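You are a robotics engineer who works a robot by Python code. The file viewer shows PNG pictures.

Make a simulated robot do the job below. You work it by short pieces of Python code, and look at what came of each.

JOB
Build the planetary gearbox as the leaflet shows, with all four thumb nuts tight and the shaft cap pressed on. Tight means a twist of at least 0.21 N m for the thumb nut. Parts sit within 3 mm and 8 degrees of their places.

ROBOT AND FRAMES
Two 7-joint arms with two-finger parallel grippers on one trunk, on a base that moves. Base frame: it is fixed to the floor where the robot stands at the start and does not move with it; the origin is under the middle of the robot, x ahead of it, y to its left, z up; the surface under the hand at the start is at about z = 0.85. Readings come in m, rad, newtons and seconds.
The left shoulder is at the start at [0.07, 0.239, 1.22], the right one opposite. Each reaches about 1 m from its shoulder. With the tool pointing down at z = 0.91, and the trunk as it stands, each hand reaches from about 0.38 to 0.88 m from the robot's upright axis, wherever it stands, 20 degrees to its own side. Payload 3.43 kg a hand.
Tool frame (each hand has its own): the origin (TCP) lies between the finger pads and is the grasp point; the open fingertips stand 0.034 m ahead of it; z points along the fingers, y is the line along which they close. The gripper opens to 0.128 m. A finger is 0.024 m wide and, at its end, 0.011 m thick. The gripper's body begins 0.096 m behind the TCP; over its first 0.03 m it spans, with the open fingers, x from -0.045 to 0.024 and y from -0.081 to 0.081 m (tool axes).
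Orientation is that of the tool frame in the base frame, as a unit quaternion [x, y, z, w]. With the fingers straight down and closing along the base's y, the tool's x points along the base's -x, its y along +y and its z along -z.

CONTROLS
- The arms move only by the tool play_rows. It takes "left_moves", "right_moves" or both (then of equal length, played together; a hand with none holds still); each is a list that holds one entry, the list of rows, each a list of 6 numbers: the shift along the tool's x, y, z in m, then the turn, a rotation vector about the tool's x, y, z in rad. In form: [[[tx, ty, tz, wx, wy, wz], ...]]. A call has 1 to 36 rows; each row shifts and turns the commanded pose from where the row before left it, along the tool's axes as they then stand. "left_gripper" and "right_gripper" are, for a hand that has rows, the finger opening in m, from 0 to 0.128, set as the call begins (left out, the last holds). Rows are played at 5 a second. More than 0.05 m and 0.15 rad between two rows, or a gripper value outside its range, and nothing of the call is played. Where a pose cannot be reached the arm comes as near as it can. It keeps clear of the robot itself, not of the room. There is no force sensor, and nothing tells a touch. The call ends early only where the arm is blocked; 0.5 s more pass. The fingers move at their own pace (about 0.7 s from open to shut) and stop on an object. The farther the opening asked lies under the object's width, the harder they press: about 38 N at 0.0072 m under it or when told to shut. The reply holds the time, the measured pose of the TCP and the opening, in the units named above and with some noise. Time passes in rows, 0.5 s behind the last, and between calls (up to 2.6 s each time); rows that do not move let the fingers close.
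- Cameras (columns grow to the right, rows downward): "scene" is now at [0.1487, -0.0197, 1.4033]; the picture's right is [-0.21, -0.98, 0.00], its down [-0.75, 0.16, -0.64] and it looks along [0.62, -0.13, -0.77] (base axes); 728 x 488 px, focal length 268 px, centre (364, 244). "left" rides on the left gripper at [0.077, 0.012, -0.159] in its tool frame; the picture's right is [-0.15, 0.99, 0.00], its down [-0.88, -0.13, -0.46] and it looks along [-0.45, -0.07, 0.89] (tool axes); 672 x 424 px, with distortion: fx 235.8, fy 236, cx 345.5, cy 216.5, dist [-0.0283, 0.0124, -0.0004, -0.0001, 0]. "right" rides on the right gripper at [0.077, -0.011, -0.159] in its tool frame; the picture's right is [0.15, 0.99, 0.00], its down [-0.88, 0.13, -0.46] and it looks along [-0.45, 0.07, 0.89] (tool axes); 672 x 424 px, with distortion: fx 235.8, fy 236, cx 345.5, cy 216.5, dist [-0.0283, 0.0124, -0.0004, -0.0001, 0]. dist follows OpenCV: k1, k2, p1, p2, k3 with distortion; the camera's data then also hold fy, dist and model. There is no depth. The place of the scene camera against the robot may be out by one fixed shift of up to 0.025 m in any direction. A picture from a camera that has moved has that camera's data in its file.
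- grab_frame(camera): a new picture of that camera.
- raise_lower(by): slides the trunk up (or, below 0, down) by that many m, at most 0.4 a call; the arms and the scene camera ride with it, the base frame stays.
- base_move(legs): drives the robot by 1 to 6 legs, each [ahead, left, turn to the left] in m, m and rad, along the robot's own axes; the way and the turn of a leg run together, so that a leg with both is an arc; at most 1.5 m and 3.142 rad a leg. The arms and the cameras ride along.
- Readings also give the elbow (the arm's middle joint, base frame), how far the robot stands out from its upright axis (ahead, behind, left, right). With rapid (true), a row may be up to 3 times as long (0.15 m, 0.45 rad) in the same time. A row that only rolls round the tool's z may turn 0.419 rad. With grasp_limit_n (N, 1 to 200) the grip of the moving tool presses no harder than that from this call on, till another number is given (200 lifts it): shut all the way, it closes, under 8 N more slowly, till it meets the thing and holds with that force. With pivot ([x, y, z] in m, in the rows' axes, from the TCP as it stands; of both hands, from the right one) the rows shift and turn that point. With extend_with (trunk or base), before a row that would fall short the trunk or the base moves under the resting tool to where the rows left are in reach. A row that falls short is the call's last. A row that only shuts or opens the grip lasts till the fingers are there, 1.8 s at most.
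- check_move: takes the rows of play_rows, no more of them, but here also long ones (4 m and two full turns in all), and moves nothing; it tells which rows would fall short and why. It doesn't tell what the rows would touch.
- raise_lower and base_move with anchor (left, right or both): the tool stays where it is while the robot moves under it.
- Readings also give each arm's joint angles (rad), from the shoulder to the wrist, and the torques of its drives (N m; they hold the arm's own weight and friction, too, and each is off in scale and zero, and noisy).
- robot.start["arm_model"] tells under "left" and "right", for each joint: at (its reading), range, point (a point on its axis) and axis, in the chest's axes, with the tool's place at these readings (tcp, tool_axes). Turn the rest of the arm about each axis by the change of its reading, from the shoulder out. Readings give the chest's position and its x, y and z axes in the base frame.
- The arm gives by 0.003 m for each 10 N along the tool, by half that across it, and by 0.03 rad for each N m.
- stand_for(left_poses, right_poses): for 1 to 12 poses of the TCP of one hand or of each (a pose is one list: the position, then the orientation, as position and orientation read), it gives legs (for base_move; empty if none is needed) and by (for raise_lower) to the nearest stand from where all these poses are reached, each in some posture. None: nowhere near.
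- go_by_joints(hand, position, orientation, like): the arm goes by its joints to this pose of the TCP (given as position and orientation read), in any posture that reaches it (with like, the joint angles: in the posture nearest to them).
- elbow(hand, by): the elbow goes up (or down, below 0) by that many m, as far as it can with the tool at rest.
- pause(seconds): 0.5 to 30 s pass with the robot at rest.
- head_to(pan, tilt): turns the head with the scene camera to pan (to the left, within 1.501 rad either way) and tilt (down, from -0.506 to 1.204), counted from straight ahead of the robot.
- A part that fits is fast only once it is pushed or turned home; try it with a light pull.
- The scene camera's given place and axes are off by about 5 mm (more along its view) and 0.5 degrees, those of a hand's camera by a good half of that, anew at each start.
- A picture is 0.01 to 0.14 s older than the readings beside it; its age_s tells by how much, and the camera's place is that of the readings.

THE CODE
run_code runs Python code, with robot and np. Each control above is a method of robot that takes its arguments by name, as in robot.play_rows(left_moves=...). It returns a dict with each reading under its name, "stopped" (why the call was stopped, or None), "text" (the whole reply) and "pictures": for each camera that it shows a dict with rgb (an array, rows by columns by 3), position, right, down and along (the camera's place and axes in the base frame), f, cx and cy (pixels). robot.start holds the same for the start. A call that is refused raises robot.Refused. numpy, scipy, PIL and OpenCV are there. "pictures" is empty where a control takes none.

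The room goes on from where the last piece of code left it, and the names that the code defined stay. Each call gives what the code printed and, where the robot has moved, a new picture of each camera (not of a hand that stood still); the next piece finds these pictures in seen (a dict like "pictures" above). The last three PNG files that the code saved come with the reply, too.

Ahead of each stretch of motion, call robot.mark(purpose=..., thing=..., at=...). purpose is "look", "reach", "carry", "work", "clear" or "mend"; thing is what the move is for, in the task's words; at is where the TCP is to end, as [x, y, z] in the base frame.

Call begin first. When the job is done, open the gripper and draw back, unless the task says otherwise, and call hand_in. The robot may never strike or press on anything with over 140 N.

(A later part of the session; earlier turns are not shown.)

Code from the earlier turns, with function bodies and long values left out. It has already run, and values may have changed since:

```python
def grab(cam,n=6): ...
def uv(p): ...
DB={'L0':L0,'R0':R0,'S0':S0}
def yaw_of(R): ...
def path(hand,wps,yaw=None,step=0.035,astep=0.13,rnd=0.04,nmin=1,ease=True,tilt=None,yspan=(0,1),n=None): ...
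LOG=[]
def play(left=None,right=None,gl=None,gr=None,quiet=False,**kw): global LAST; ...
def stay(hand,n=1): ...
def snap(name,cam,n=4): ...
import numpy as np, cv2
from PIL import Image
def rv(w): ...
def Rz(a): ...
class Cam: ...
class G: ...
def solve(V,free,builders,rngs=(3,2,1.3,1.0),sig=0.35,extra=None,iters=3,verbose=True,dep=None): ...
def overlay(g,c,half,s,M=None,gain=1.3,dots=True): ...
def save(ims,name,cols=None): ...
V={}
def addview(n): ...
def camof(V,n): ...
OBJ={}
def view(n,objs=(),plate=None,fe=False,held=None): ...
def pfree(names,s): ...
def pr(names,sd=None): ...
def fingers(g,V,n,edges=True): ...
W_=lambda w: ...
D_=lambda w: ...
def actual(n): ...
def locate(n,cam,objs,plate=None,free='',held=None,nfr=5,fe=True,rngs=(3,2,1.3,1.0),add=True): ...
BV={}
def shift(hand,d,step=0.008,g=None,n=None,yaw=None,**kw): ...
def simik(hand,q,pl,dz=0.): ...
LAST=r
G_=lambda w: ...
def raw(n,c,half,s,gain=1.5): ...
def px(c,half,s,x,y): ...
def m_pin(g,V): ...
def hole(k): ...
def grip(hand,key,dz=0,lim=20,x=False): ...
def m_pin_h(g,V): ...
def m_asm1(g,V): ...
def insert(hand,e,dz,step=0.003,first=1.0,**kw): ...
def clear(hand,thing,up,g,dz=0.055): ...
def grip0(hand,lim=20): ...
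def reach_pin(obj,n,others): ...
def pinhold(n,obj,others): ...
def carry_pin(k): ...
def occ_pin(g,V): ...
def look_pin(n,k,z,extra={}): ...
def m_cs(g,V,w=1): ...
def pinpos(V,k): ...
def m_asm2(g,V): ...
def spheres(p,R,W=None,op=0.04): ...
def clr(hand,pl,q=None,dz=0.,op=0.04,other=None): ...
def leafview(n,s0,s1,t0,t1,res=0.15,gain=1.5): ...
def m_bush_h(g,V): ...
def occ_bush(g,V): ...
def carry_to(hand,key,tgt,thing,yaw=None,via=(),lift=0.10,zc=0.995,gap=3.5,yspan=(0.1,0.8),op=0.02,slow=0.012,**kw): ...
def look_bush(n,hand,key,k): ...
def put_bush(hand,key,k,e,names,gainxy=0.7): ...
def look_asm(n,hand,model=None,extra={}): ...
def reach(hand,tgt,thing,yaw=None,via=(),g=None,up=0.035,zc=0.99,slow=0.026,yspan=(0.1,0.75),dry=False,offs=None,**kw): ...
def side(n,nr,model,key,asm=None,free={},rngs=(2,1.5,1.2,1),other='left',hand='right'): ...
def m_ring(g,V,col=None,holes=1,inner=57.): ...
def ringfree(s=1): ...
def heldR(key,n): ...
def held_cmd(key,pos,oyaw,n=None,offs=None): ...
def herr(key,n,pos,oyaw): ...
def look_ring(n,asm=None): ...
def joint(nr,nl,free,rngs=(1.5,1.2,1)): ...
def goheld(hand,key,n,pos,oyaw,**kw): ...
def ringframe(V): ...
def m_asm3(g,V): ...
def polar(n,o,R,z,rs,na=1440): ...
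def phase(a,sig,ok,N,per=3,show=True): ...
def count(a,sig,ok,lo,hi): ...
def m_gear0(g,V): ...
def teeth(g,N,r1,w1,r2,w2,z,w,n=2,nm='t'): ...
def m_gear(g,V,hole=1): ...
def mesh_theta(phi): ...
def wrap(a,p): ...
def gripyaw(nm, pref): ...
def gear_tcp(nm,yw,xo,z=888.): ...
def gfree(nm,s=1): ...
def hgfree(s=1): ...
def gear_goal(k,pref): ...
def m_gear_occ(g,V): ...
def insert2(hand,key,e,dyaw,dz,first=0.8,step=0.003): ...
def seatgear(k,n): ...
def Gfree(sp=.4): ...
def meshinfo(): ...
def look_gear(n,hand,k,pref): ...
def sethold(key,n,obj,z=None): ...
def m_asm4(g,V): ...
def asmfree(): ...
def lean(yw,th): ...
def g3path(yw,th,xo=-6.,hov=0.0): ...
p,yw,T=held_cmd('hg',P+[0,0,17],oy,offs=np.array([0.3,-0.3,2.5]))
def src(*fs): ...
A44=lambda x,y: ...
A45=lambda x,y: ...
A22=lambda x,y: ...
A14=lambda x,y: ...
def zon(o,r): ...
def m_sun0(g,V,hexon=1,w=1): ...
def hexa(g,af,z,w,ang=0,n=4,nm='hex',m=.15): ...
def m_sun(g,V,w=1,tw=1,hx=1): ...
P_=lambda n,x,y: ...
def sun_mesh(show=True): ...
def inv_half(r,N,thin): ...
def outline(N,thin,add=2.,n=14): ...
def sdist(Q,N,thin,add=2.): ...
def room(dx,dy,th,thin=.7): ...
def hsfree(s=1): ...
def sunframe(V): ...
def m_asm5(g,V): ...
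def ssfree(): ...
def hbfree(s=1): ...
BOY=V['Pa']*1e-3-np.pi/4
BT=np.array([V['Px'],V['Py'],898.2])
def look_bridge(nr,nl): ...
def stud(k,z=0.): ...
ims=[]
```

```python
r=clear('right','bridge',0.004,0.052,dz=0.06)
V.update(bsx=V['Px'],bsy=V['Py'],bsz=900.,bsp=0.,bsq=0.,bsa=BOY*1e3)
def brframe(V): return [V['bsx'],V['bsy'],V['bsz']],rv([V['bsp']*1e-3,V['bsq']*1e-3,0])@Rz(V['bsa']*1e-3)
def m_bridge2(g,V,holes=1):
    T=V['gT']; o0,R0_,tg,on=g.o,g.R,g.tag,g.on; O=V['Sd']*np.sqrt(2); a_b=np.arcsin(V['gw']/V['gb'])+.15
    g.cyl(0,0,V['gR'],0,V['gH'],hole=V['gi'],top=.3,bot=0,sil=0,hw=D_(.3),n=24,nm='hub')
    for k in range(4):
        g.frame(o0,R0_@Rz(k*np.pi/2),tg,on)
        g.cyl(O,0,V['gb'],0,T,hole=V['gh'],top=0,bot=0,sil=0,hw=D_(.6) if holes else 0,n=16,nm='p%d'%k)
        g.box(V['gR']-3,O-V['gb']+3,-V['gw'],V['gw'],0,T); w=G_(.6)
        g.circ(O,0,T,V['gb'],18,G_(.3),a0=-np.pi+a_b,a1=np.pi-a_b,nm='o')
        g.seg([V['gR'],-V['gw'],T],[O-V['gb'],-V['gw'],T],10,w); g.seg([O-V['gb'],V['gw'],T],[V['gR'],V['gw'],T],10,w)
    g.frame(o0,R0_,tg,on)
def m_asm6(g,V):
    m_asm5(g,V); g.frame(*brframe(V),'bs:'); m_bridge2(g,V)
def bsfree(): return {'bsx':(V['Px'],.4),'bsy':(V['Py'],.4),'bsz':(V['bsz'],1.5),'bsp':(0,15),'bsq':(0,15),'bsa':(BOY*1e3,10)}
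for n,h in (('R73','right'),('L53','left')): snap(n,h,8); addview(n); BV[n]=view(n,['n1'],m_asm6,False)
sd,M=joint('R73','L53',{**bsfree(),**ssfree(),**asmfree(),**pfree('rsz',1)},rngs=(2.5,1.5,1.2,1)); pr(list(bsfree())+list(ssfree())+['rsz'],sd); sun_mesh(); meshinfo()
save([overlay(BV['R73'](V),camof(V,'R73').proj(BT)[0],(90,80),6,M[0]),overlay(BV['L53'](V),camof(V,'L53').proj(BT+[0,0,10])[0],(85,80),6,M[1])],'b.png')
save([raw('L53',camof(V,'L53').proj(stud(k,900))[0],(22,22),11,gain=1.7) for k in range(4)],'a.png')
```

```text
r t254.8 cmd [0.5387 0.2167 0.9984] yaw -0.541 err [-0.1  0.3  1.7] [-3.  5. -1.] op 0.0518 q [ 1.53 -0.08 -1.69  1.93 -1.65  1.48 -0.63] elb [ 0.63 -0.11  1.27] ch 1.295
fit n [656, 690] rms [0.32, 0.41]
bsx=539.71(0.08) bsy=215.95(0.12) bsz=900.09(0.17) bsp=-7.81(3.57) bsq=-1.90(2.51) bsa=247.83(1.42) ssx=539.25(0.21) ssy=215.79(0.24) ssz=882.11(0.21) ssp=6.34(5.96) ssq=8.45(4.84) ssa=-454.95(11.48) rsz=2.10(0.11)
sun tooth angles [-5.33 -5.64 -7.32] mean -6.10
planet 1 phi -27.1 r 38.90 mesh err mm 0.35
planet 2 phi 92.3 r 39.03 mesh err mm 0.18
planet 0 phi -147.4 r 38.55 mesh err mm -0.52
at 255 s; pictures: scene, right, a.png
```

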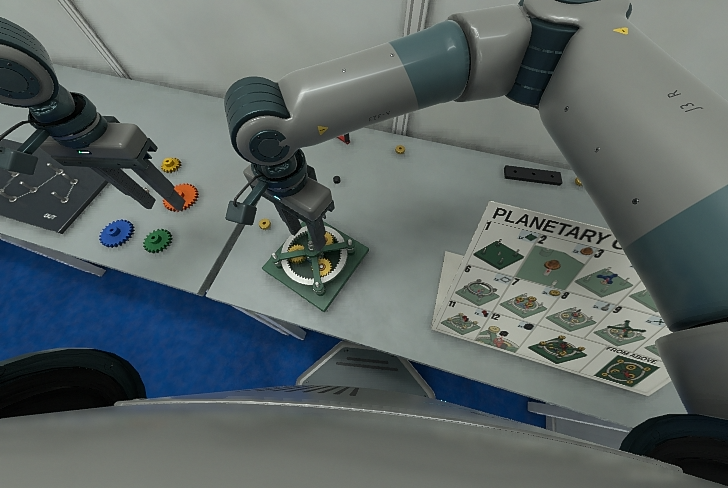

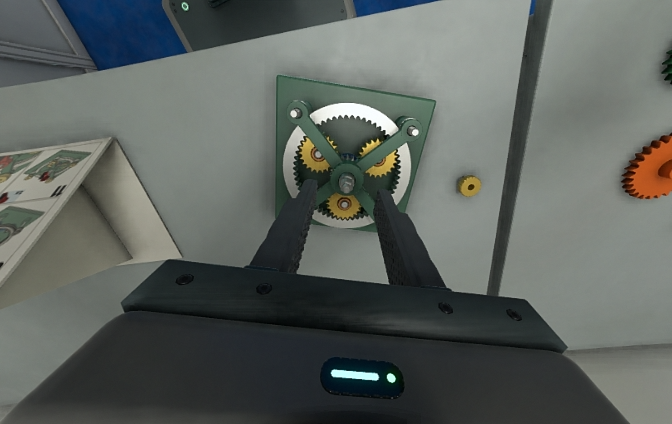

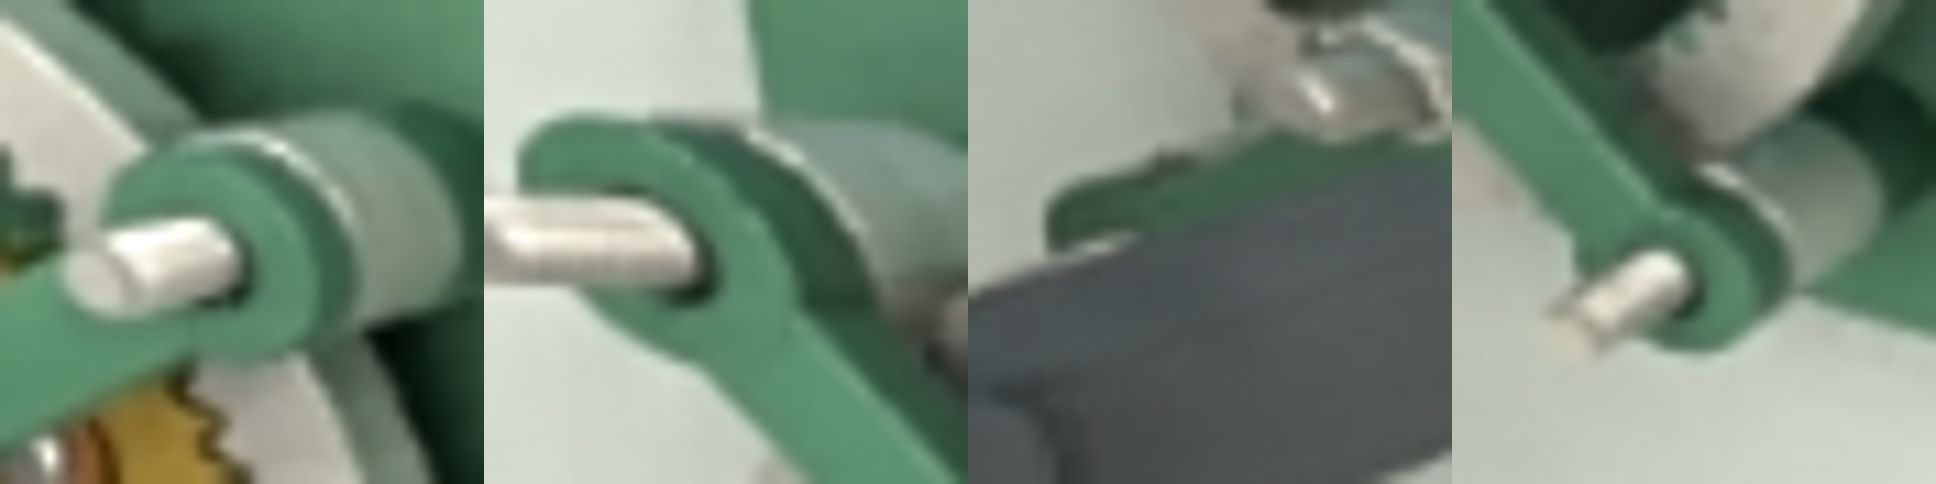

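```python
cand=[]
for nm in ('n1','n2','n3','n4'):
    X=np.array([V[nm+'x'],V[nm+'y'],857.])
    for n in DB:
        if n[0]=='S' or n+'x' not in V: continue
        c=camof(V,n); u=c.proj(X)[0]; d=c.o-X; 
        if 20<u[0]<650 and 20<u[1]<400 and ((X-c.o)@c.R)[2]>0 and DB[n]['mask'][int(u[1]),int(u[0])]:
            g=G(c); fingers(g,V,n,False)
            if g.visible(X[None])[0]: 
                sc=np.linalg.norm(c.proj(X+[0,0,5])-c.proj(X-[0,0,5]))/10; cand.append((round(sc,2),nm,n,u,round(np.degrees(np.arctan2(d[2],np.hypot(*d[:2]))))))
cand.sort(key=lambda t:-t[0]); seen_=set(); sel=[]
for c in cand:
    key=(c[1],round(c[3][0]/15),round(c[3][1]/15))
    if key in seen_: continue
    seen_.add(key); sel.append(c)
print([(c[0],c[1],c[2],c[4]) for c in sel[:12]])
save([raw(c[2],c[3],(26,22),8,gain=1.6) for c in sel[:12]],'a.png',4)
r=robot.grab_frame(camera='left'); print(r.keys()); print(r['text'][:1500])
T=np.array([robot.grab_frame(camera='left')['left_joint torques'] for _ in range(12)]); print(T.mean(0),T.std(0))
```

```text
[(np.float64(1.43), 'n3', 'R11', 41), (np.float64(1.29), 'n3', 'R46', 24), (np.float64(1.27), 'n3', 'R45', 24), (np.float64(1.12), 'n2', 'L6', 26), (np.float64(1.09), 'n2', 'L4', 31), (np.float64(1.08), 'n2', 'R67', 26), (np.float64(1.06), 'n3', 'R17', 48), (np.float64(1.03), 'n2', 'R9', 34), (np.float64(1.01), 'n2', 'R46', 42), (np.float64(1.01), 'n3', 'R9', 45), (np.float64(0.96), 'n2', 'R37', 37), (np.float64(0.95), 'n2', 'L5', 29)]
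dict_keys(['stopped', 'text', 'taken', 'pictures'])
taken
Traceback (most recent call last):
  File "code122", line 19, in <module>
    T=np.array([robot.grab_frame(camera='left')['left_joint torques'] for _ in range(12)]); print(T.mean(0),T.std(0))
                ~~~~~~~~~~~~~~~~~~~~~~~~~~~~~~~^^^^^^^^^^^^^^^^^^^^^^
KeyError: 'left_joint torques'
at 255 s; pictures: a.png
```

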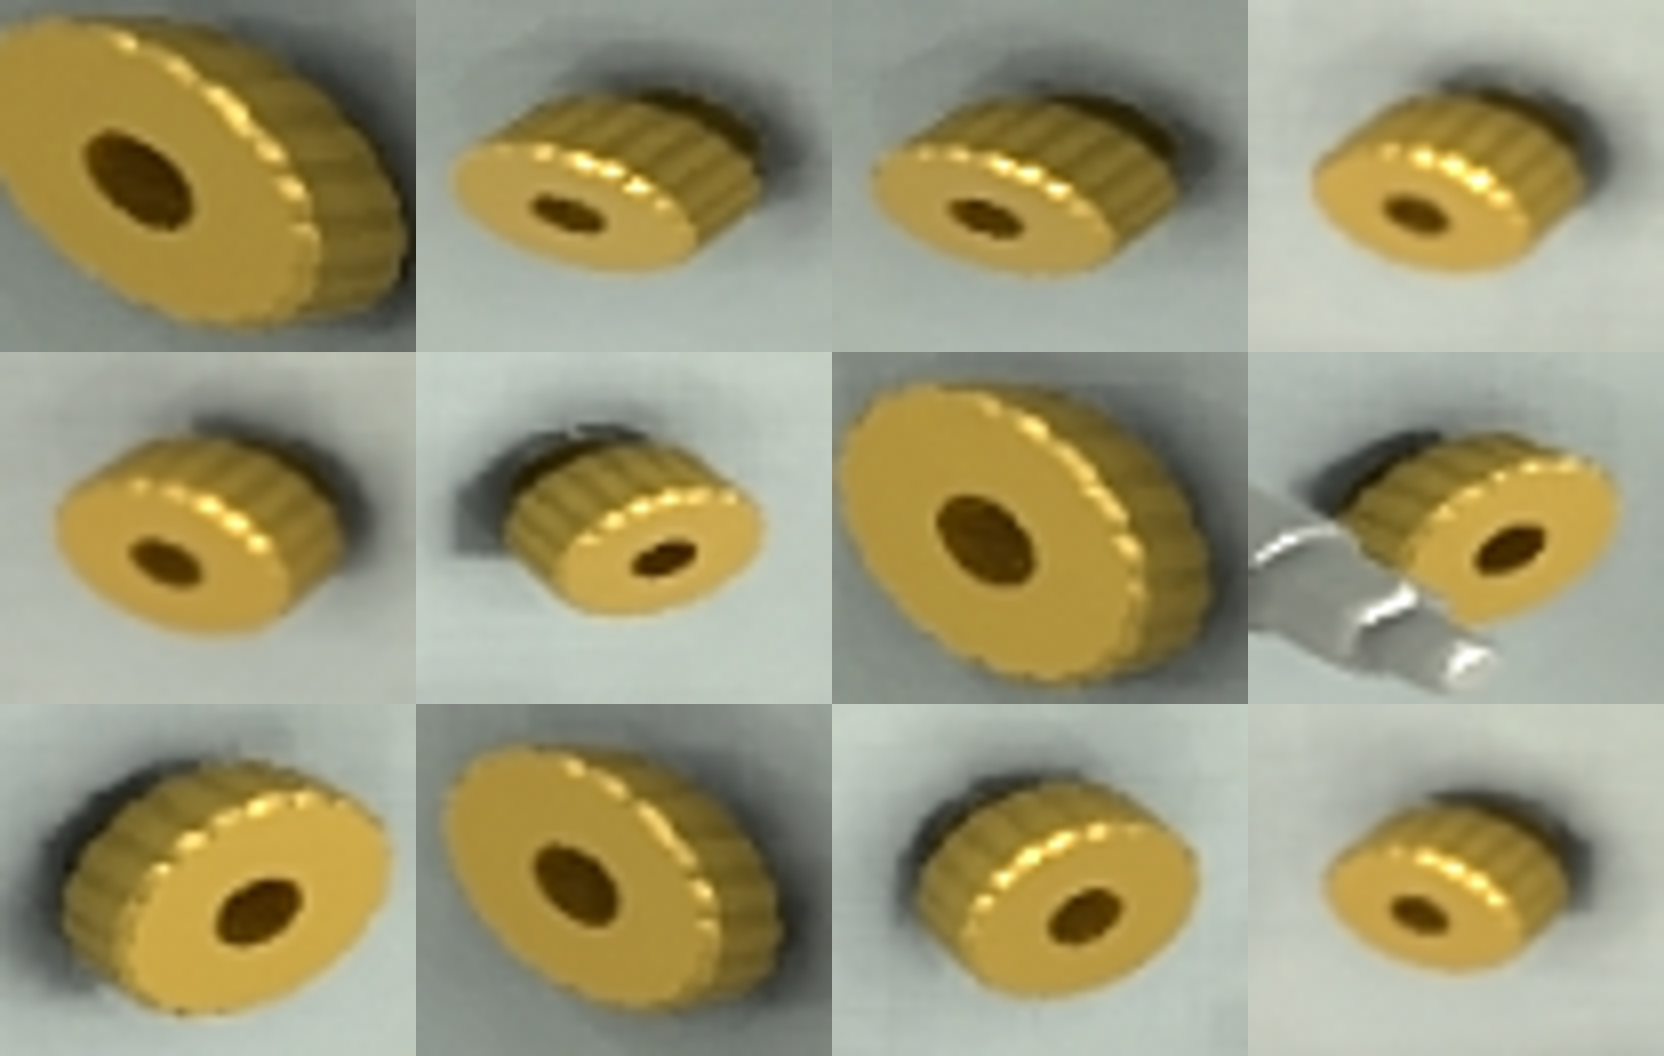

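```python
V['nutB']=4.; V['nutH']=13.8
def m_nut(g,V,hole=1,w=1):
    g.cyl(0,0,V['nutR'],V['nutB'],V['nutH']-.4,hole=V['nuti'],n=28,top=W_(w),bot=W_(.6*w),sil=W_(.5*w),hw=0); g.circ(0,0,V['nutH'],V['nuti'],20,D_(w) if hole else 0,nm='h'); g.cyl(0,0,9,0,V['nutB'],hole=V['nuti'],top=0,bot=0,sil=0,hw=0)
for k in ('n1','n2','n3','n4'): OBJ[k]=m_nut
sv=[c for c in sel if c[2] not in ('L4','L5','L6')][:14]+[c for c in cand if c[2] in ('R62','R72','R69','L53','L52') ]
sv+=[c for c in sel if c[1] in('n4','n1')][:8]
fr={**pfree('nutR nuti',.5),**pfree('nutB nutH',1.5),**pfree('n1x n1y n2x n2y n3x n3y n4x n4y',1)}
sd,M=solve(V,fr,[view(c[2],[c[1]]) for c in sv],rngs=(3,2,1.3,1)); pr(list(fr),sd)
save([overlay(view(c[2],[c[1]])(V),c[3],(26,22),8,M[i],gain=1.6) for i,c in enumerate(sv[:16])],'a.png',4)
for h in ('left','right'):
    L=[l for l in LOG if l[0]==h]; print(h,[(round(l[3],2),round(l[8][6],2)) for l in L[-32:]])
print(LAST['text'][:1800])
```

```text
fit n [66, 68, 69, 56, 65, 51, 69, 68, 68, 68, 68, 71, 70, 69, 71, 66, 67, 56, 58, 68, 71, 69, 67, 58, 70, 69, 67] rms [0.4, 0.38, 0.44, 0.61, 0.34, 0.42, 0.3, 0.4, 0.35, 0.37, 0.34, 0.4, 0.36, 0.33, 0.29, 0.27, 0.32, 0.37, 0.36, 0.34, 0.4, 0.33, 0.34, 0.38, 0.31, 0.28, 0.34]
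nutR=13.55(0.02) nuti=4.19(0.02) nutB=4.28(0.06) nutH=13.39(0.04) n1x=628.21(0.03) n1y=357.87(0.02) n2x=898.47(0.04) n2y=13.59(0.03) n3x=754.74(0.03) n3y=-533.52(0.06) n4x=805.74(0.05) n4y=-481.73(0.06)
left [(np.float64(0.0), 0.0), (np.float64(0.0), 0.04), (np.float64(0.0), 0.03), (np.float64(0.0), -0.02), (np.float64(0.0), 0.05), (np.float64(0.0), 0.07), (np.float64(0.0), -0.08), (np.float64(0.0), -0.02), (np.float64(0.0), -0.02), (np.float64(0.0), -0.03), (np.float64(0.0), 0.0), (np.float64(0.0), -0.08), (np.float64(0.0), -0.03), (np.float64(0.0), -0.05), (np.float64(0.0), 0.03), (np.float64(0.0), 0.02), (np.float64(0.0), 0.04), (np.float64(0.0), -0.06), (np.float64(-0.1), -0.01), (np.float64(-0.1), 0.0), (np.float64(0.0), -0.08), (np.float64(0.0), 0.04), (np.float64(0.0), -0.09), (np.float64(0.0), 0.04), (np.float64(0.0), 0.04), (np.float64(-0.4), -0.02), (np.float64(-0.4), -0.04), (np.float64(-0.6), 0.02), (np.float64(-0.59), 0.07), (np.float64(-0.59), 0.0), (np.float64(-0.59), -0.07), (np.float64(0.0), -0.03)]
right [(np.float64(-2.06), -0.25), (np.float64(-2.06), -0.28), (np.float64(-2.06), -0.48), (np.float64(-0.64), -0.38), (np.float64(-0.64), -0.44), (np.float64(-0.64), -0.5), (np.float64(-1.59), -0.33), (np.float64(-1.58), -0.47), (np.float64(-1.61), -0.42), (np.float64(-1.6), -0.45), (np.float64(-1.6), -0.37), (np.float64(-1.6), -0.3), (np.float64(-3.6), -0.4), (np.float64(-3.6), -0.25), (np.float64(-3.6), -0.4), (np.float64(-2.53), -0.33), (np.float64(-2.52), -0.34), (np.float64(-2.52), -0.47), (np.float64(-2.52), -0.31), (np.float64(-0.3), -0.35), (np.float64(-0.3), -0.32), (np.float64(-0.64), -0.37), (np.float64(-0.64), -0.45), (np.float64(-0.64), -0.33), (np.float64(-0.64), -0.36), (np.float64(-0.34), -0.37), (np.float64(-0.34), -0.5), (np.float64(-0.54),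 -0.32), (np.float64(-0.54), -0.41), (np.float64(-0.54), -0.38), (np.float64(-0.54), -0.4), (np.float64(-0.54), -0.36)]
time_s: 254.8
left_position: [0.5849, 0.5027, 1.031]
left_orientation: [0.004, 1.0, 0.001, -0.003]
left_opening: 0.0497
left_joint angles: [1.428, 1.429, -1.497, 2.272, -1.632, 1.536, -2.251]
left_joint torques: [11.64, 3.44, 7.42, 0.86, -0.02, 0.07, 0.01]
left_elbow: [0.3452, 0.7432, 1.2851]
right_position: [0.5386, 0.217, 1.0001]
right_orientation: [0.268, 0.963, -0.002, -0.002]
right_opening: 0.0518
right_joint angles: [1.527, -0.08, -1.689, 1.932, -1.653, 1.48, -0.634]
right_joint torques: [22.92, -0.25, 13.08, 0.68, 0.24, 0.2, -0.36]
right_elbow: [0.6323, -0.1053, 1.2726]
right joints allow a turn about the tool's z of: [3.665, -2.269]
trunk travel left (down, up): [-0.778, 0.162]
robot x, y, heading: [0.1535, 0.0936, -0.048]
stands out: [0.569, 0.299, 0.736, 0.301]
chest position: [0.1547, 0.0929, 1.2953]
chest axes: [[0.9986, -0.052, -0.0033], [0.052, 0.9986, -0.0024], [0.0034, 0.0022, 1.0]]
head pan, tilt: [0.098, 1.1]
at 255 s; pictures: a.png
```

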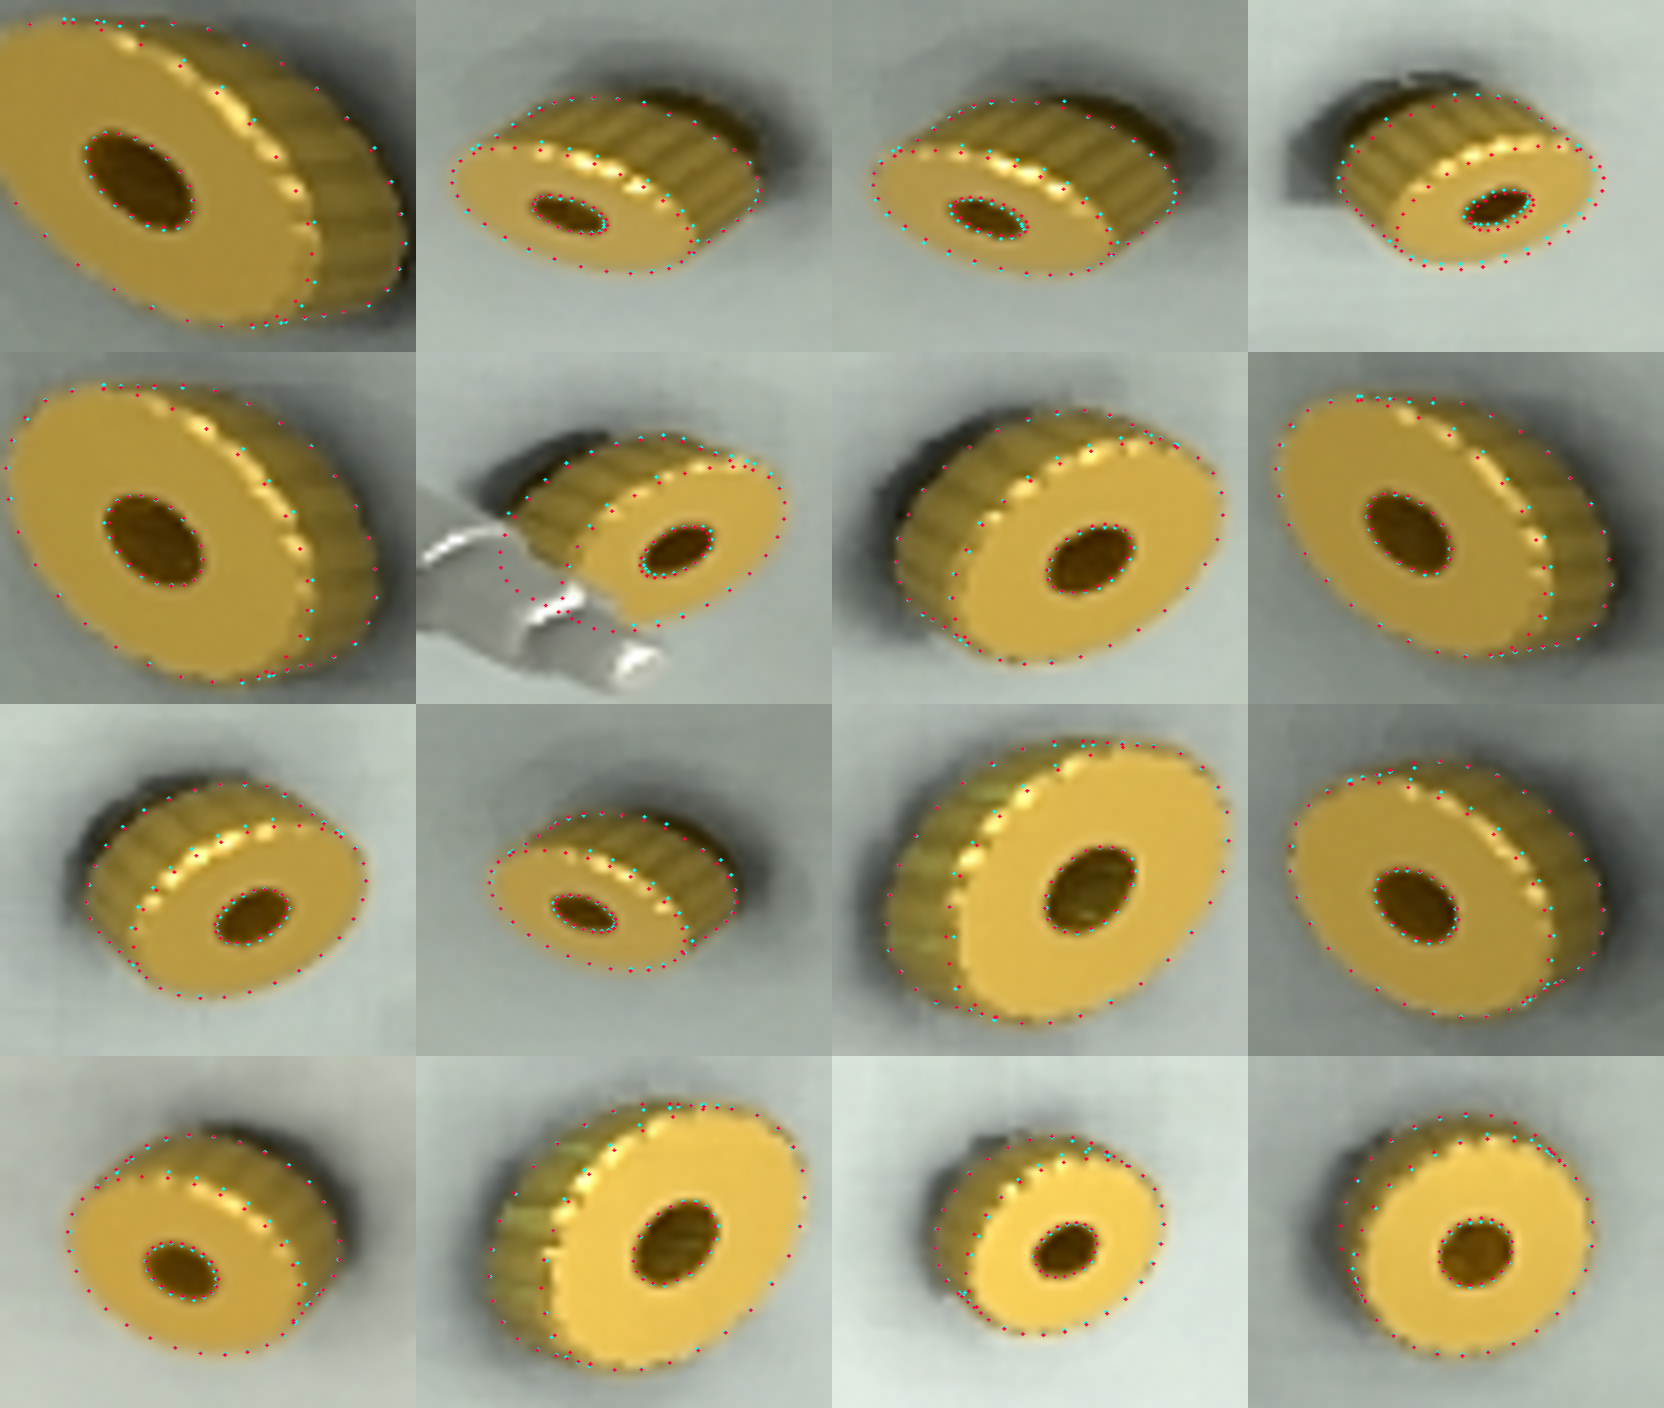

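```python
for nm in ('n1','n2','n3','n4'): print(nm,np.round(uv(np.array([V[nm+'x'],V[nm+'y'],0])*1e-3),3))
Image.fromarray(np.clip(np.hstack([DB['R11']['rgb'],DB['R67']['rgb']])*1.3,0,255).astype(np.uint8)).save('a.png')
Image.fromarray(np.clip(np.hstack([DB['R61']['rgb'],DB['R9']['rgb']])*1.3,0,255).astype(np.uint8)).save('b.png')
for n in ('R11','R17','R9','R67','R61'): print(n,np.round(actual(n)[0]),np.round(uv(actual(n)[0]*1e-3),3),round(yaw_of(actual(n)[1]),2))
U=[(round(uv(l[2])[0],3),round(uv(l[2])[1],3),round(l[2][2],3),round(l[3],2),l[0]) for l in LOG]; print(sorted(U)[-8:])
s=grab('scene',3); Image.fromarray(np.clip(s['rgb'],0,255).astype(np.uint8)).resize((1456,976),Image.BICUBIC).save('c.png')
```

```text
n1 [0.526 0.496]
n2 [0.87  0.226]
n3 [ 0.86 -0.34]
n4 [ 0.897 -0.277]
R11 [ 829. -306.  899.] [ 0.878 -0.102] -0.2
R17 [ 822. -356.  899.] [ 0.883 -0.151] -0.2
R9 [ 827. -307.  933.] [ 0.876 -0.102] -0.2
R67 [ 680. -260.  894.] [ 0.722 -0.091] -0.35
R61 [881. -55. 905.] [0.869 0.155] -0.3
[(np.float64(0.878), np.float64(-0.101), np.float64(0.897), np.float64(-0.2), 'right'), (np.float64(0.878), np.float64(-0.1), np.float64(0.898), np.float64(-0.2), 'right'), (np.float64(0.885), np.float64(-0.151), np.float64(0.898), np.float64(-0.2), 'right'), (np.float64(0.885), np.float64(-0.151), np.float64(0.898), np.float64(-0.2), 'right'), (np.float64(0.885), np.float64(-0.151), np.float64(0.9), np.float64(-0.2), 'right'), (np.float64(0.885), np.float64(-0.151), np.float64(0.9), np.float64(-0.2), 'right'), (np.float64(0.89), np.float64(-0.2), np.float64(0.9), np.float64(-0.2), 'right'), (np.float64(0.89), np.float64(-0.2), np.float64(0.9), np.float64(-0.2), 'right')]
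at 255 s; pictures: a.png, b.png, c.png
```

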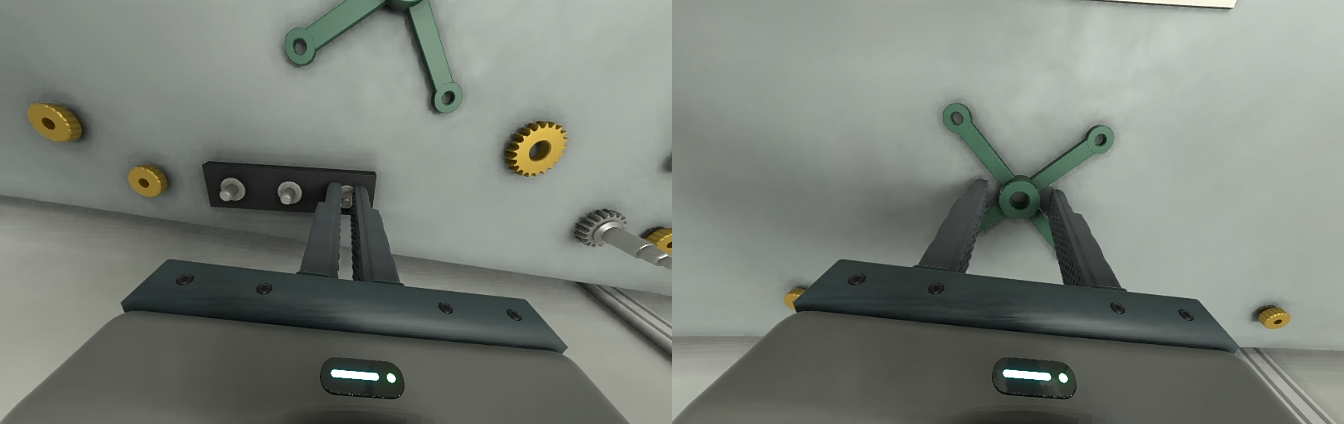

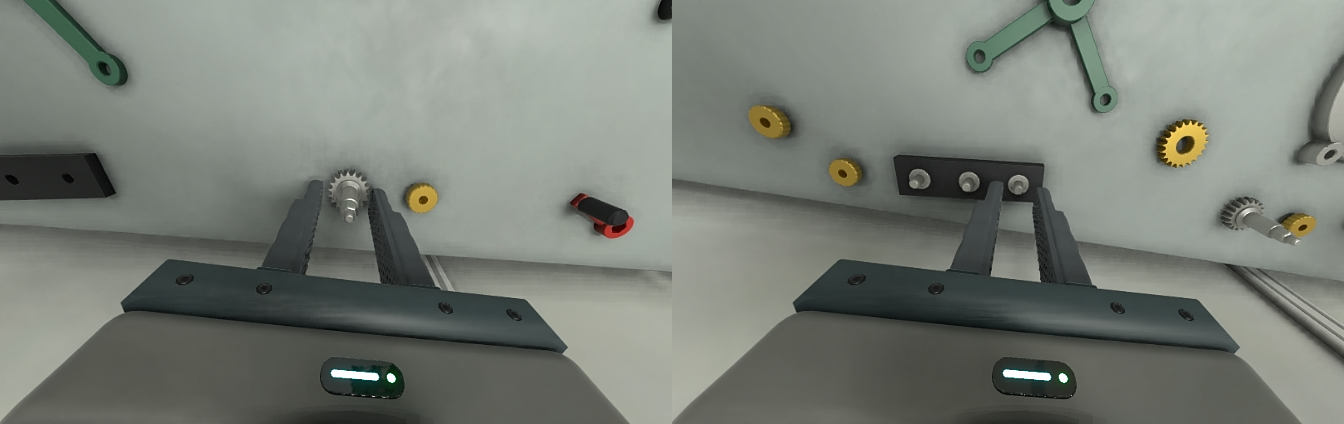

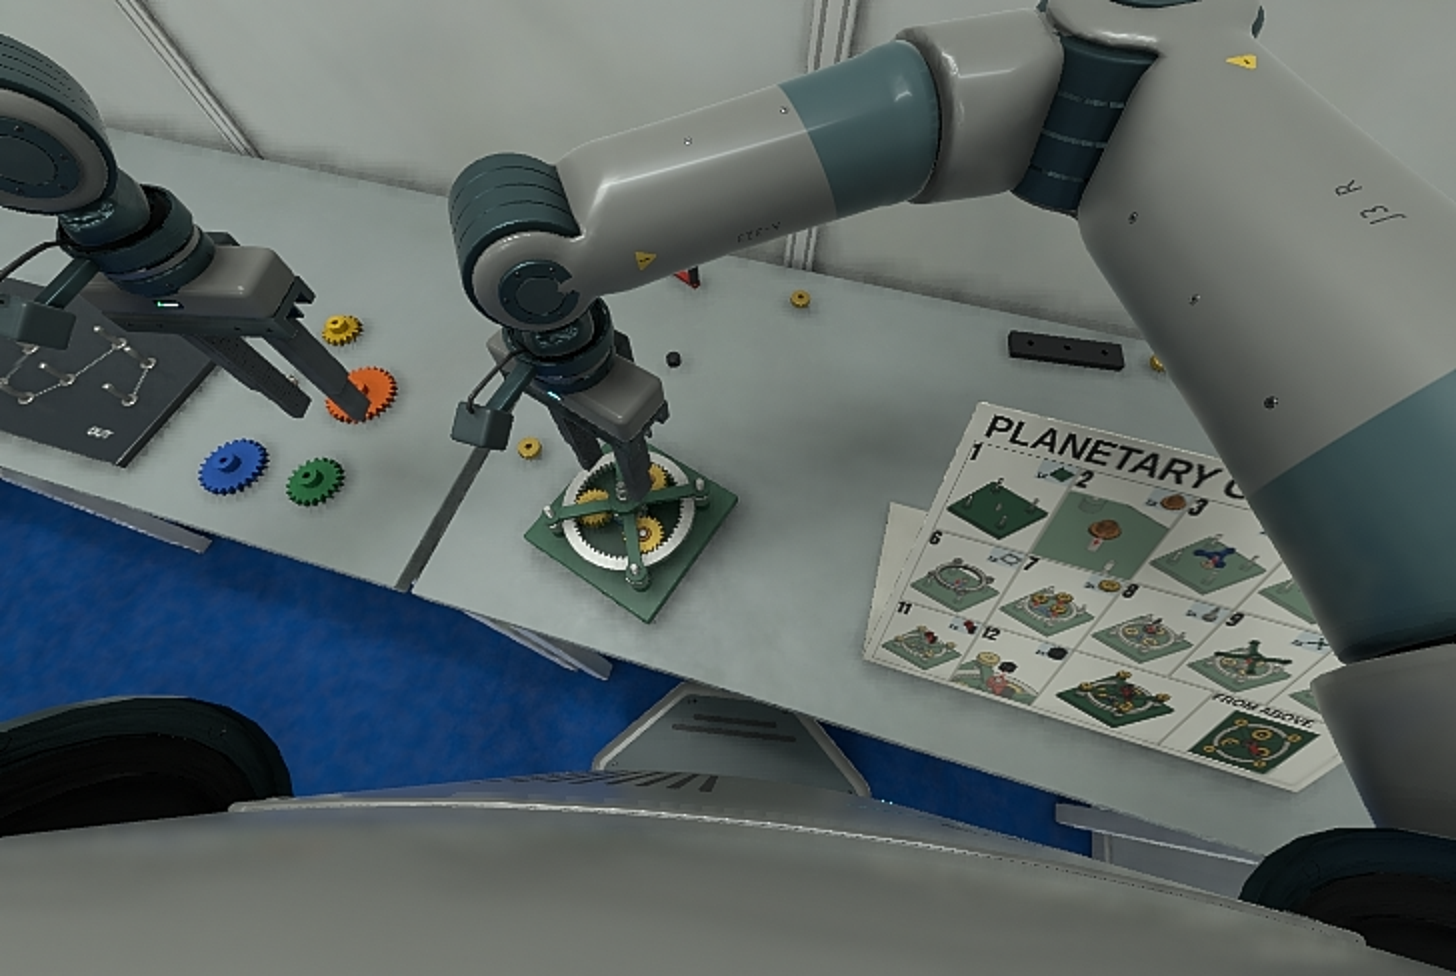

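```python
for n,pts in (('R11',[(10,196),(150,217),(600,285),(660,294)]),('R61',[(10,225),(200,237),(600,266)]),('R9',[(10,180),(200,209),(600,271)])):
    print(n,[tuple(np.round(uv(camof(V,n).onz(p,850)*1e-3),3)) for p in pts])
save([raw('R11',(622,320),(50,50),6),raw('R67',(610,375),(60,45),6),raw('R9',(612,305),(60,50),6)],'a.png')
print([ (n,np.round(uv(camof(V,n).o*1e-3),3)) for n in ('R11','R67','R9','R61','L22','L14')])
save([raw('L22',(336,300),(336,100),2),raw('L14',(336,300),(336,100),2)],'b.png',1)
```

```text
R11 [(np.float64(0.941), np.float64(-0.414)), (np.float64(0.94), np.float64(-0.289)), (np.float64(0.94), np.float64(0.217)), (np.float64(0.939), np.float64(0.295))]
R61 [(np.float64(0.942), np.float64(-0.196)), (np.float64(0.939), np.float64(0.002)), (np.float64(0.938), np.float64(0.455))]
R9 [(np.float64(0.941), np.float64(-0.455)), (np.float64(0.941), np.float64(-0.259)), (np.float64(0.94), np.float64(0.256))]
[('R11', array([ 0.8  , -0.117])), ('R67', array([ 0.643, -0.095])), ('R9', array([ 0.797, -0.118])), ('R61', array([0.791, 0.149])), ('L22', array([0.78 , 0.298])), ('L14', array([0.711, 0.382]))]
at 255 s; pictures: b.png
```

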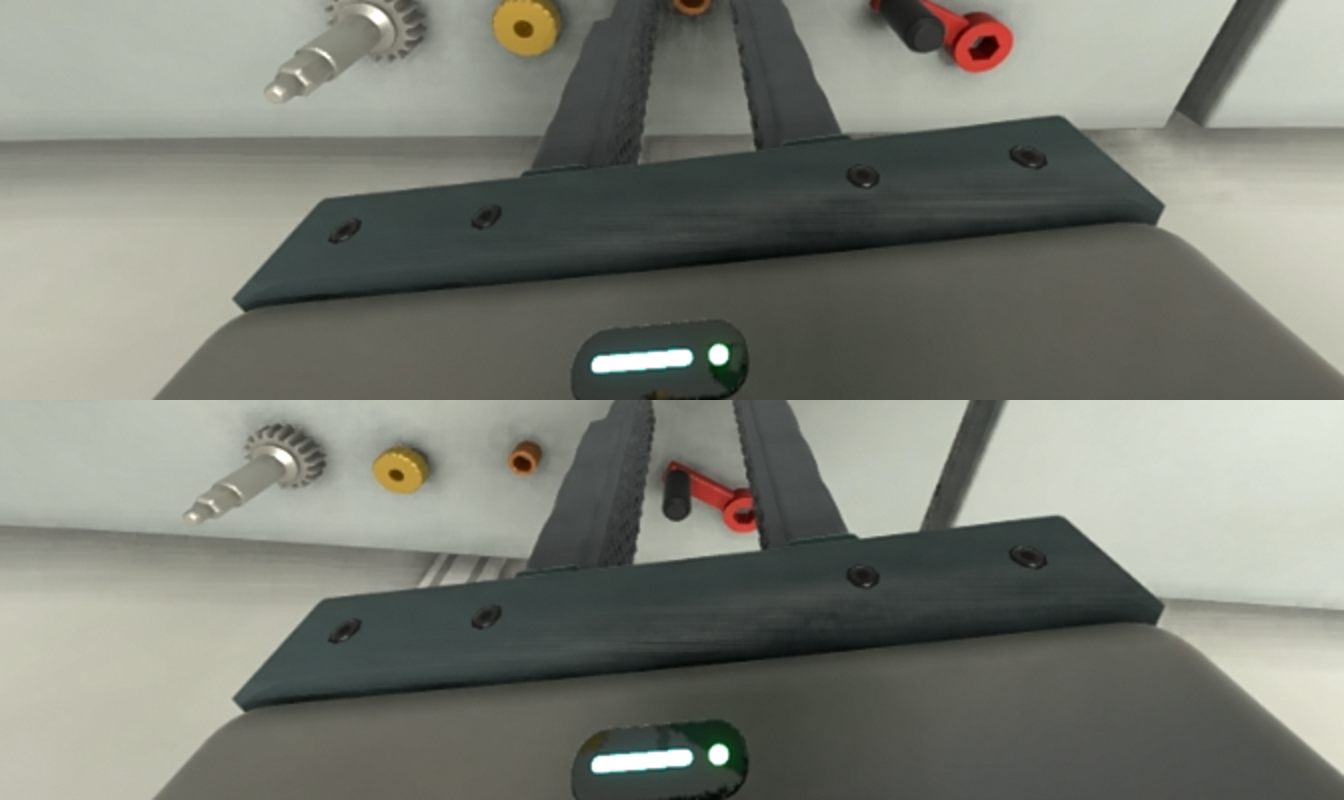

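```python
def azl(n,p):
    c=camof(V,n); return np.array(uv(c.o*1e-3)),np.array(uv(c.o*1e-3+c.ray(p)[0]))-np.array(uv(c.o*1e-3))
def inter(obs):
    A=np.zeros((2,2));b=np.zeros(2)
    for n,p in obs:
        o,d=azl(n,p); d/=np.linalg.norm(d); M_=np.eye(2)-np.outer(d,d); A+=M_; b+=M_@o
    return np.round(np.linalg.solve(A,b),3)
im=[raw('R11',(600,300),(35,30),8),raw('R67',(585,360),(35,30),8),raw('R61',(440,268),(35,30),8),raw('L14',(240,285),(35,30),8),raw('R9',(580,280),(35,30),8),raw('R62',(430,268),(35,30),8)]
save(im,'a.png',3)
for n,p in (('R11',(575,282)),('R67',(566,348)),('R9',(554,265)),('L14',(216,277.5)),('R62',(404,254))):
    o,d=azl(n,p); print(n,[round(float(o[1]+d[1]/d[0]*(u_-o[0])),3) for u_ in (0.94,0.96,0.98,1.0,1.02)])
```

```text
R11 [0.183, 0.226, 0.269, 0.312, 0.355]
R67 [0.223, 0.244, 0.266, 0.287, 0.308]
R9 [0.185, 0.228, 0.27, 0.313, 0.355]
L14 [0.23, 0.217, 0.204, 0.19, 0.177]
R62 [0.226, 0.236, 0.246, 0.257, 0.267]
at 255 s; pictures: a.png
```

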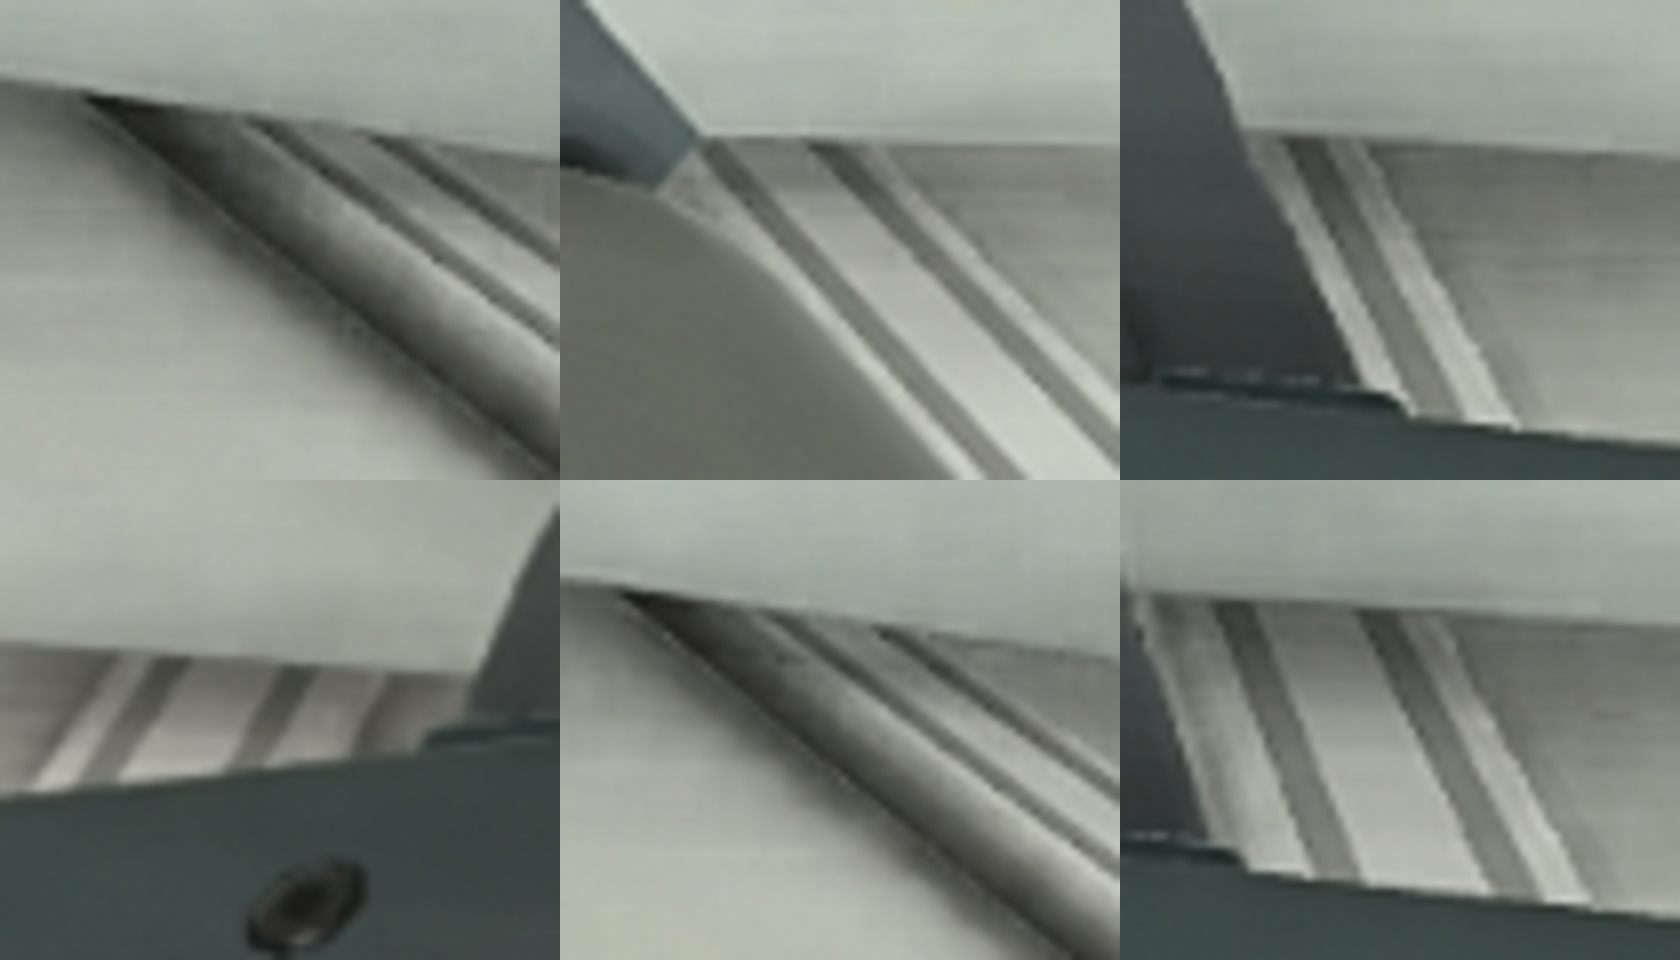

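```python
Q=lambda n,c,x,y:(n,px(c,(35,30),8,x%560,y%480))
g1=[Q('R11',(600,300),420,236),Q('R67',(585,360),850,295),Q('L14',(240,285),135,735),Q('R62',(430,268),1285,740),Q('R9',(580,280),950,740)]
g2=[Q('R11',(600,300),480,198),Q('R67',(585,360),980,295),Q('L14',(240,285),268,715),Q('R62',(430,268),1440,740),Q('R9',(580,280),1050,740)]
print('grooves',inter(g1),inter(g2))
print('joint',inter([Q('R11',(600,300),300,265),Q('R62',(430,268),1188,750),Q('R9',(580,280),830,760)]))
# wrist housing
s=grab('scene',3); cs_=Cam(s,np.array(s['position'])*1e3,np.array([s['right'],s['down'],s['along']]).T)
o,R=actual('R73'); Wc=o+R@[0,0,-236]; print(cs_.proj(Wc)*2,np.linalg.norm(Wc-cs_.o),((Wc-cs_.o)@cs_.R)[2])
```

```text
grooves [0.95  0.238] [0.948 0.258]
joint [0.96  0.227]
[[540.3487 258.5993]] 361.6794998256965 317.008170045479
at 255 s; pictures: none, as the robot has not moved
```

```python
NZ=888.5
plR=reach('right',[V['n3x'],V['n3y'],NZ],'thumb nut',yaw=-0.15,via=[[0.68,0.0,1.01],[0.70,-0.3,1.03]],g=0.044,up=0.002,zc=1.0,dry=True,offs=np.array([-1.,-.8,1.8]))
plL=reach('left',[V['n1x'],V['n1y'],NZ],'thumb nut',yaw=2.1,g=0.044,up=0.0,zc=0.99,dry=True,astep=0.14,yspan=(0.0,0.75))
print(len(plR),len(plL)); 
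plL2=stay('left',3)+plL
clr('left',plL2,op=.044,other=plR); clr('right',plR,op=.044,other=plL2)
# screwing poses: wrist angle against yaw
for h,k in (('left',0),('left',3),('right',2),('right',1)):
    for yw in (0.,):
        pl=path(h,[stud(k,950)*1e-3],yaw=yw); q=simik(h,LAST[h+'_joint angles'],pl)[-1][0]; print(h,k,yw,np.round(q,2))
```

```text
right rows 29 {'leaf': (0.066, 'arm3', 28), 'wall': (0.028, 'wrist', 28), 'rwall': (0.169, 'arm2', 18), 'other': (0.129, 'body', 0)} q [ 1.37  1.01 -1.76  1.08 -1.5   1.21 -2.97] margin [1.35 0.36 0.81 0.53 1.21 0.53 0.03]
left rows 29 {'leaf': (0.353, 'cam', 15), 'wall': (0.327, 'cam', 28), 'rwall': (0.954, 'arm1', 0), 'other': (0.003, 'cam', 14)} q [ 1.17  0.99 -1.58  2.13 -1.95  1.4   0.18] margin [1.55 1.16 0.99 0.24 0.92 0.48 0.83]
29 29
left rows 32 {'leaf': (0.353, 'cam', 18), 'wall': (0.327, 'cam', 31), 'rwall': (0.954, 'arm1', 0), 'other': (0.129, 'body', 0)} q [ 1.17  0.99 -1.58  2.13 -1.95  1.4   0.18] margin [1.55 1.15 0.99 0.24 0.92 0.48 0.75]
right rows 29 {'leaf': (0.066, 'arm3', 28), 'wall': (0.028, 'wrist', 28), 'rwall': (0.169, 'arm2', 18), 'other': (0.129, 'body', 0)} q [ 1.37  1.01 -1.76  1.08 -1.5   1.21 -2.97] margin [1.35 0.36 0.81 0.53 1.21 0.53 0.03]
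left 0 0.0 [ 1.25  0.91 -1.62  2.52 -1.93  1.55 -1.48]
left 3 0.0 [ 1.31  0.72 -1.58  2.2  -1.84  1.54 -1.61]
right 2 0.0 [ 1.49  0.11 -1.81  2.03 -1.75  1.39 -1.25]
right 1 0.0 [ 1.46 -0.11 -1.82  2.11 -1.79  1.42 -0.94]
at 255 s; pictures: none, as the robot has not moved
```

```python
plR=reach('right',[V['n3x'],V['n3y'],NZ+.5],'thumb nut',yaw=-0.45,via=[[0.68,0.0,1.01],[0.70,-0.3,1.03]],g=0.044,up=0.002,zc=1.0,dry=True,offs=np.array([-1.,-.8,1.8]))
plL=reach('left',[V['n1x'],V['n1y'],NZ+.5],'thumb nut',yaw=2.1,g=0.044,up=0.0,zc=0.99,dry=True,astep=0.14,yspan=(0.0,0.75),offs=np.array([-1.,0,1.2]))
plL2=stay('left',2)+plL; clr('left',plL2,op=.044,other=plR)
robot.mark(purpose='reach',thing='thumb nuts',at=list(plL[-1][0]))
r=play(left=plL2,right=plR,gl=0.044,gr=0.044)
bR,mR,sd=locate('R74','right',['n3','n4'],None,{},None); sethold('hr','R74','n3')
bL,mL,sd=locate('L54','left',['n1'],m_asm6,{},None); sethold('hl','L54','n1')
save([overlay(bR(V),camof(V,'R74').proj([V['n3x'],V['n3y'],860])[0],(60,45),7,mR),overlay(bL(V),camof(V,'L54').proj([V['n1x'],V['n1y'],860])[0],(60,45),7,mL)],'a.png')
```

```text
right rows 29 {'leaf': (0.066, 'arm3', 28), 'wall': (0.028, 'wrist', 28), 'rwall': (0.169, 'arm2', 19), 'other': (0.129, 'body', 0)} q [ 1.37  1.01 -1.75  1.09 -1.5   1.21 -2.67] margin [1.35 0.36 0.82 0.53 1.21 0.53 0.33]
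left rows 29 {'leaf': (0.353, 'cam', 15), 'wall': (0.327, 'cam', 19), 'rwall': (0.954, 'arm1', 0), 'other': (0.003, 'cam', 14)} q [ 1.17  0.99 -1.58  2.13 -1.95  1.4   0.18] margin [1.55 1.16 0.99 0.24 0.92 0.48 0.83]
left rows 31 {'leaf': (0.353, 'cam', 17), 'wall': (0.327, 'cam', 21), 'rwall': (0.954, 'arm1', 0), 'other': (0.129, 'body', 0)} q [ 1.17  0.99 -1.58  2.13 -1.95  1.4   0.18] margin [1.55 1.15 0.99 0.24 0.92 0.48 0.75]
l t262.3 cmd [0.6292 0.3579 0.8878] yaw 2.100 err [-2.5  0.6 -1.7] [-2.  1. -3.] op 0.0436 q [ 1.15  1.01 -1.57  2.15 -1.96  1.4   0.18] elb [0.48 0.66 1.19] ch 1.298
r t262.3 cmd [ 0.7557 -0.5327  0.8872] yaw -0.450 err [-2.6 -2.8  4.1] [ 1.  4. -4.] op 0.0437 q [ 1.36  1.03 -1.73  1.12 -1.52  1.23 -2.65] elb [ 0.43 -0.52  1.24] ch 1.298
fit n [157] rms [0.31]
R74 off [-2.27 -2.53  3.83] tilt [ 1.7  3.1 -3. ] at [ 753.46 -535.25  891.03]
hr [-0.5281  2.1077 41.1648] tilt in hand [-0.2 -3.5]
fit n [462] rms [0.41]
L54 off [-1.47 -1.42 -0.42] tilt [-0.3 -3.4 -1.4] at [627.73 356.45 887.38]
hl [-1.0642 -1.0171 37.5157] tilt in hand [ 2.8 -2. ]
at 262 s; pictures: scene, right, left, a.png
```

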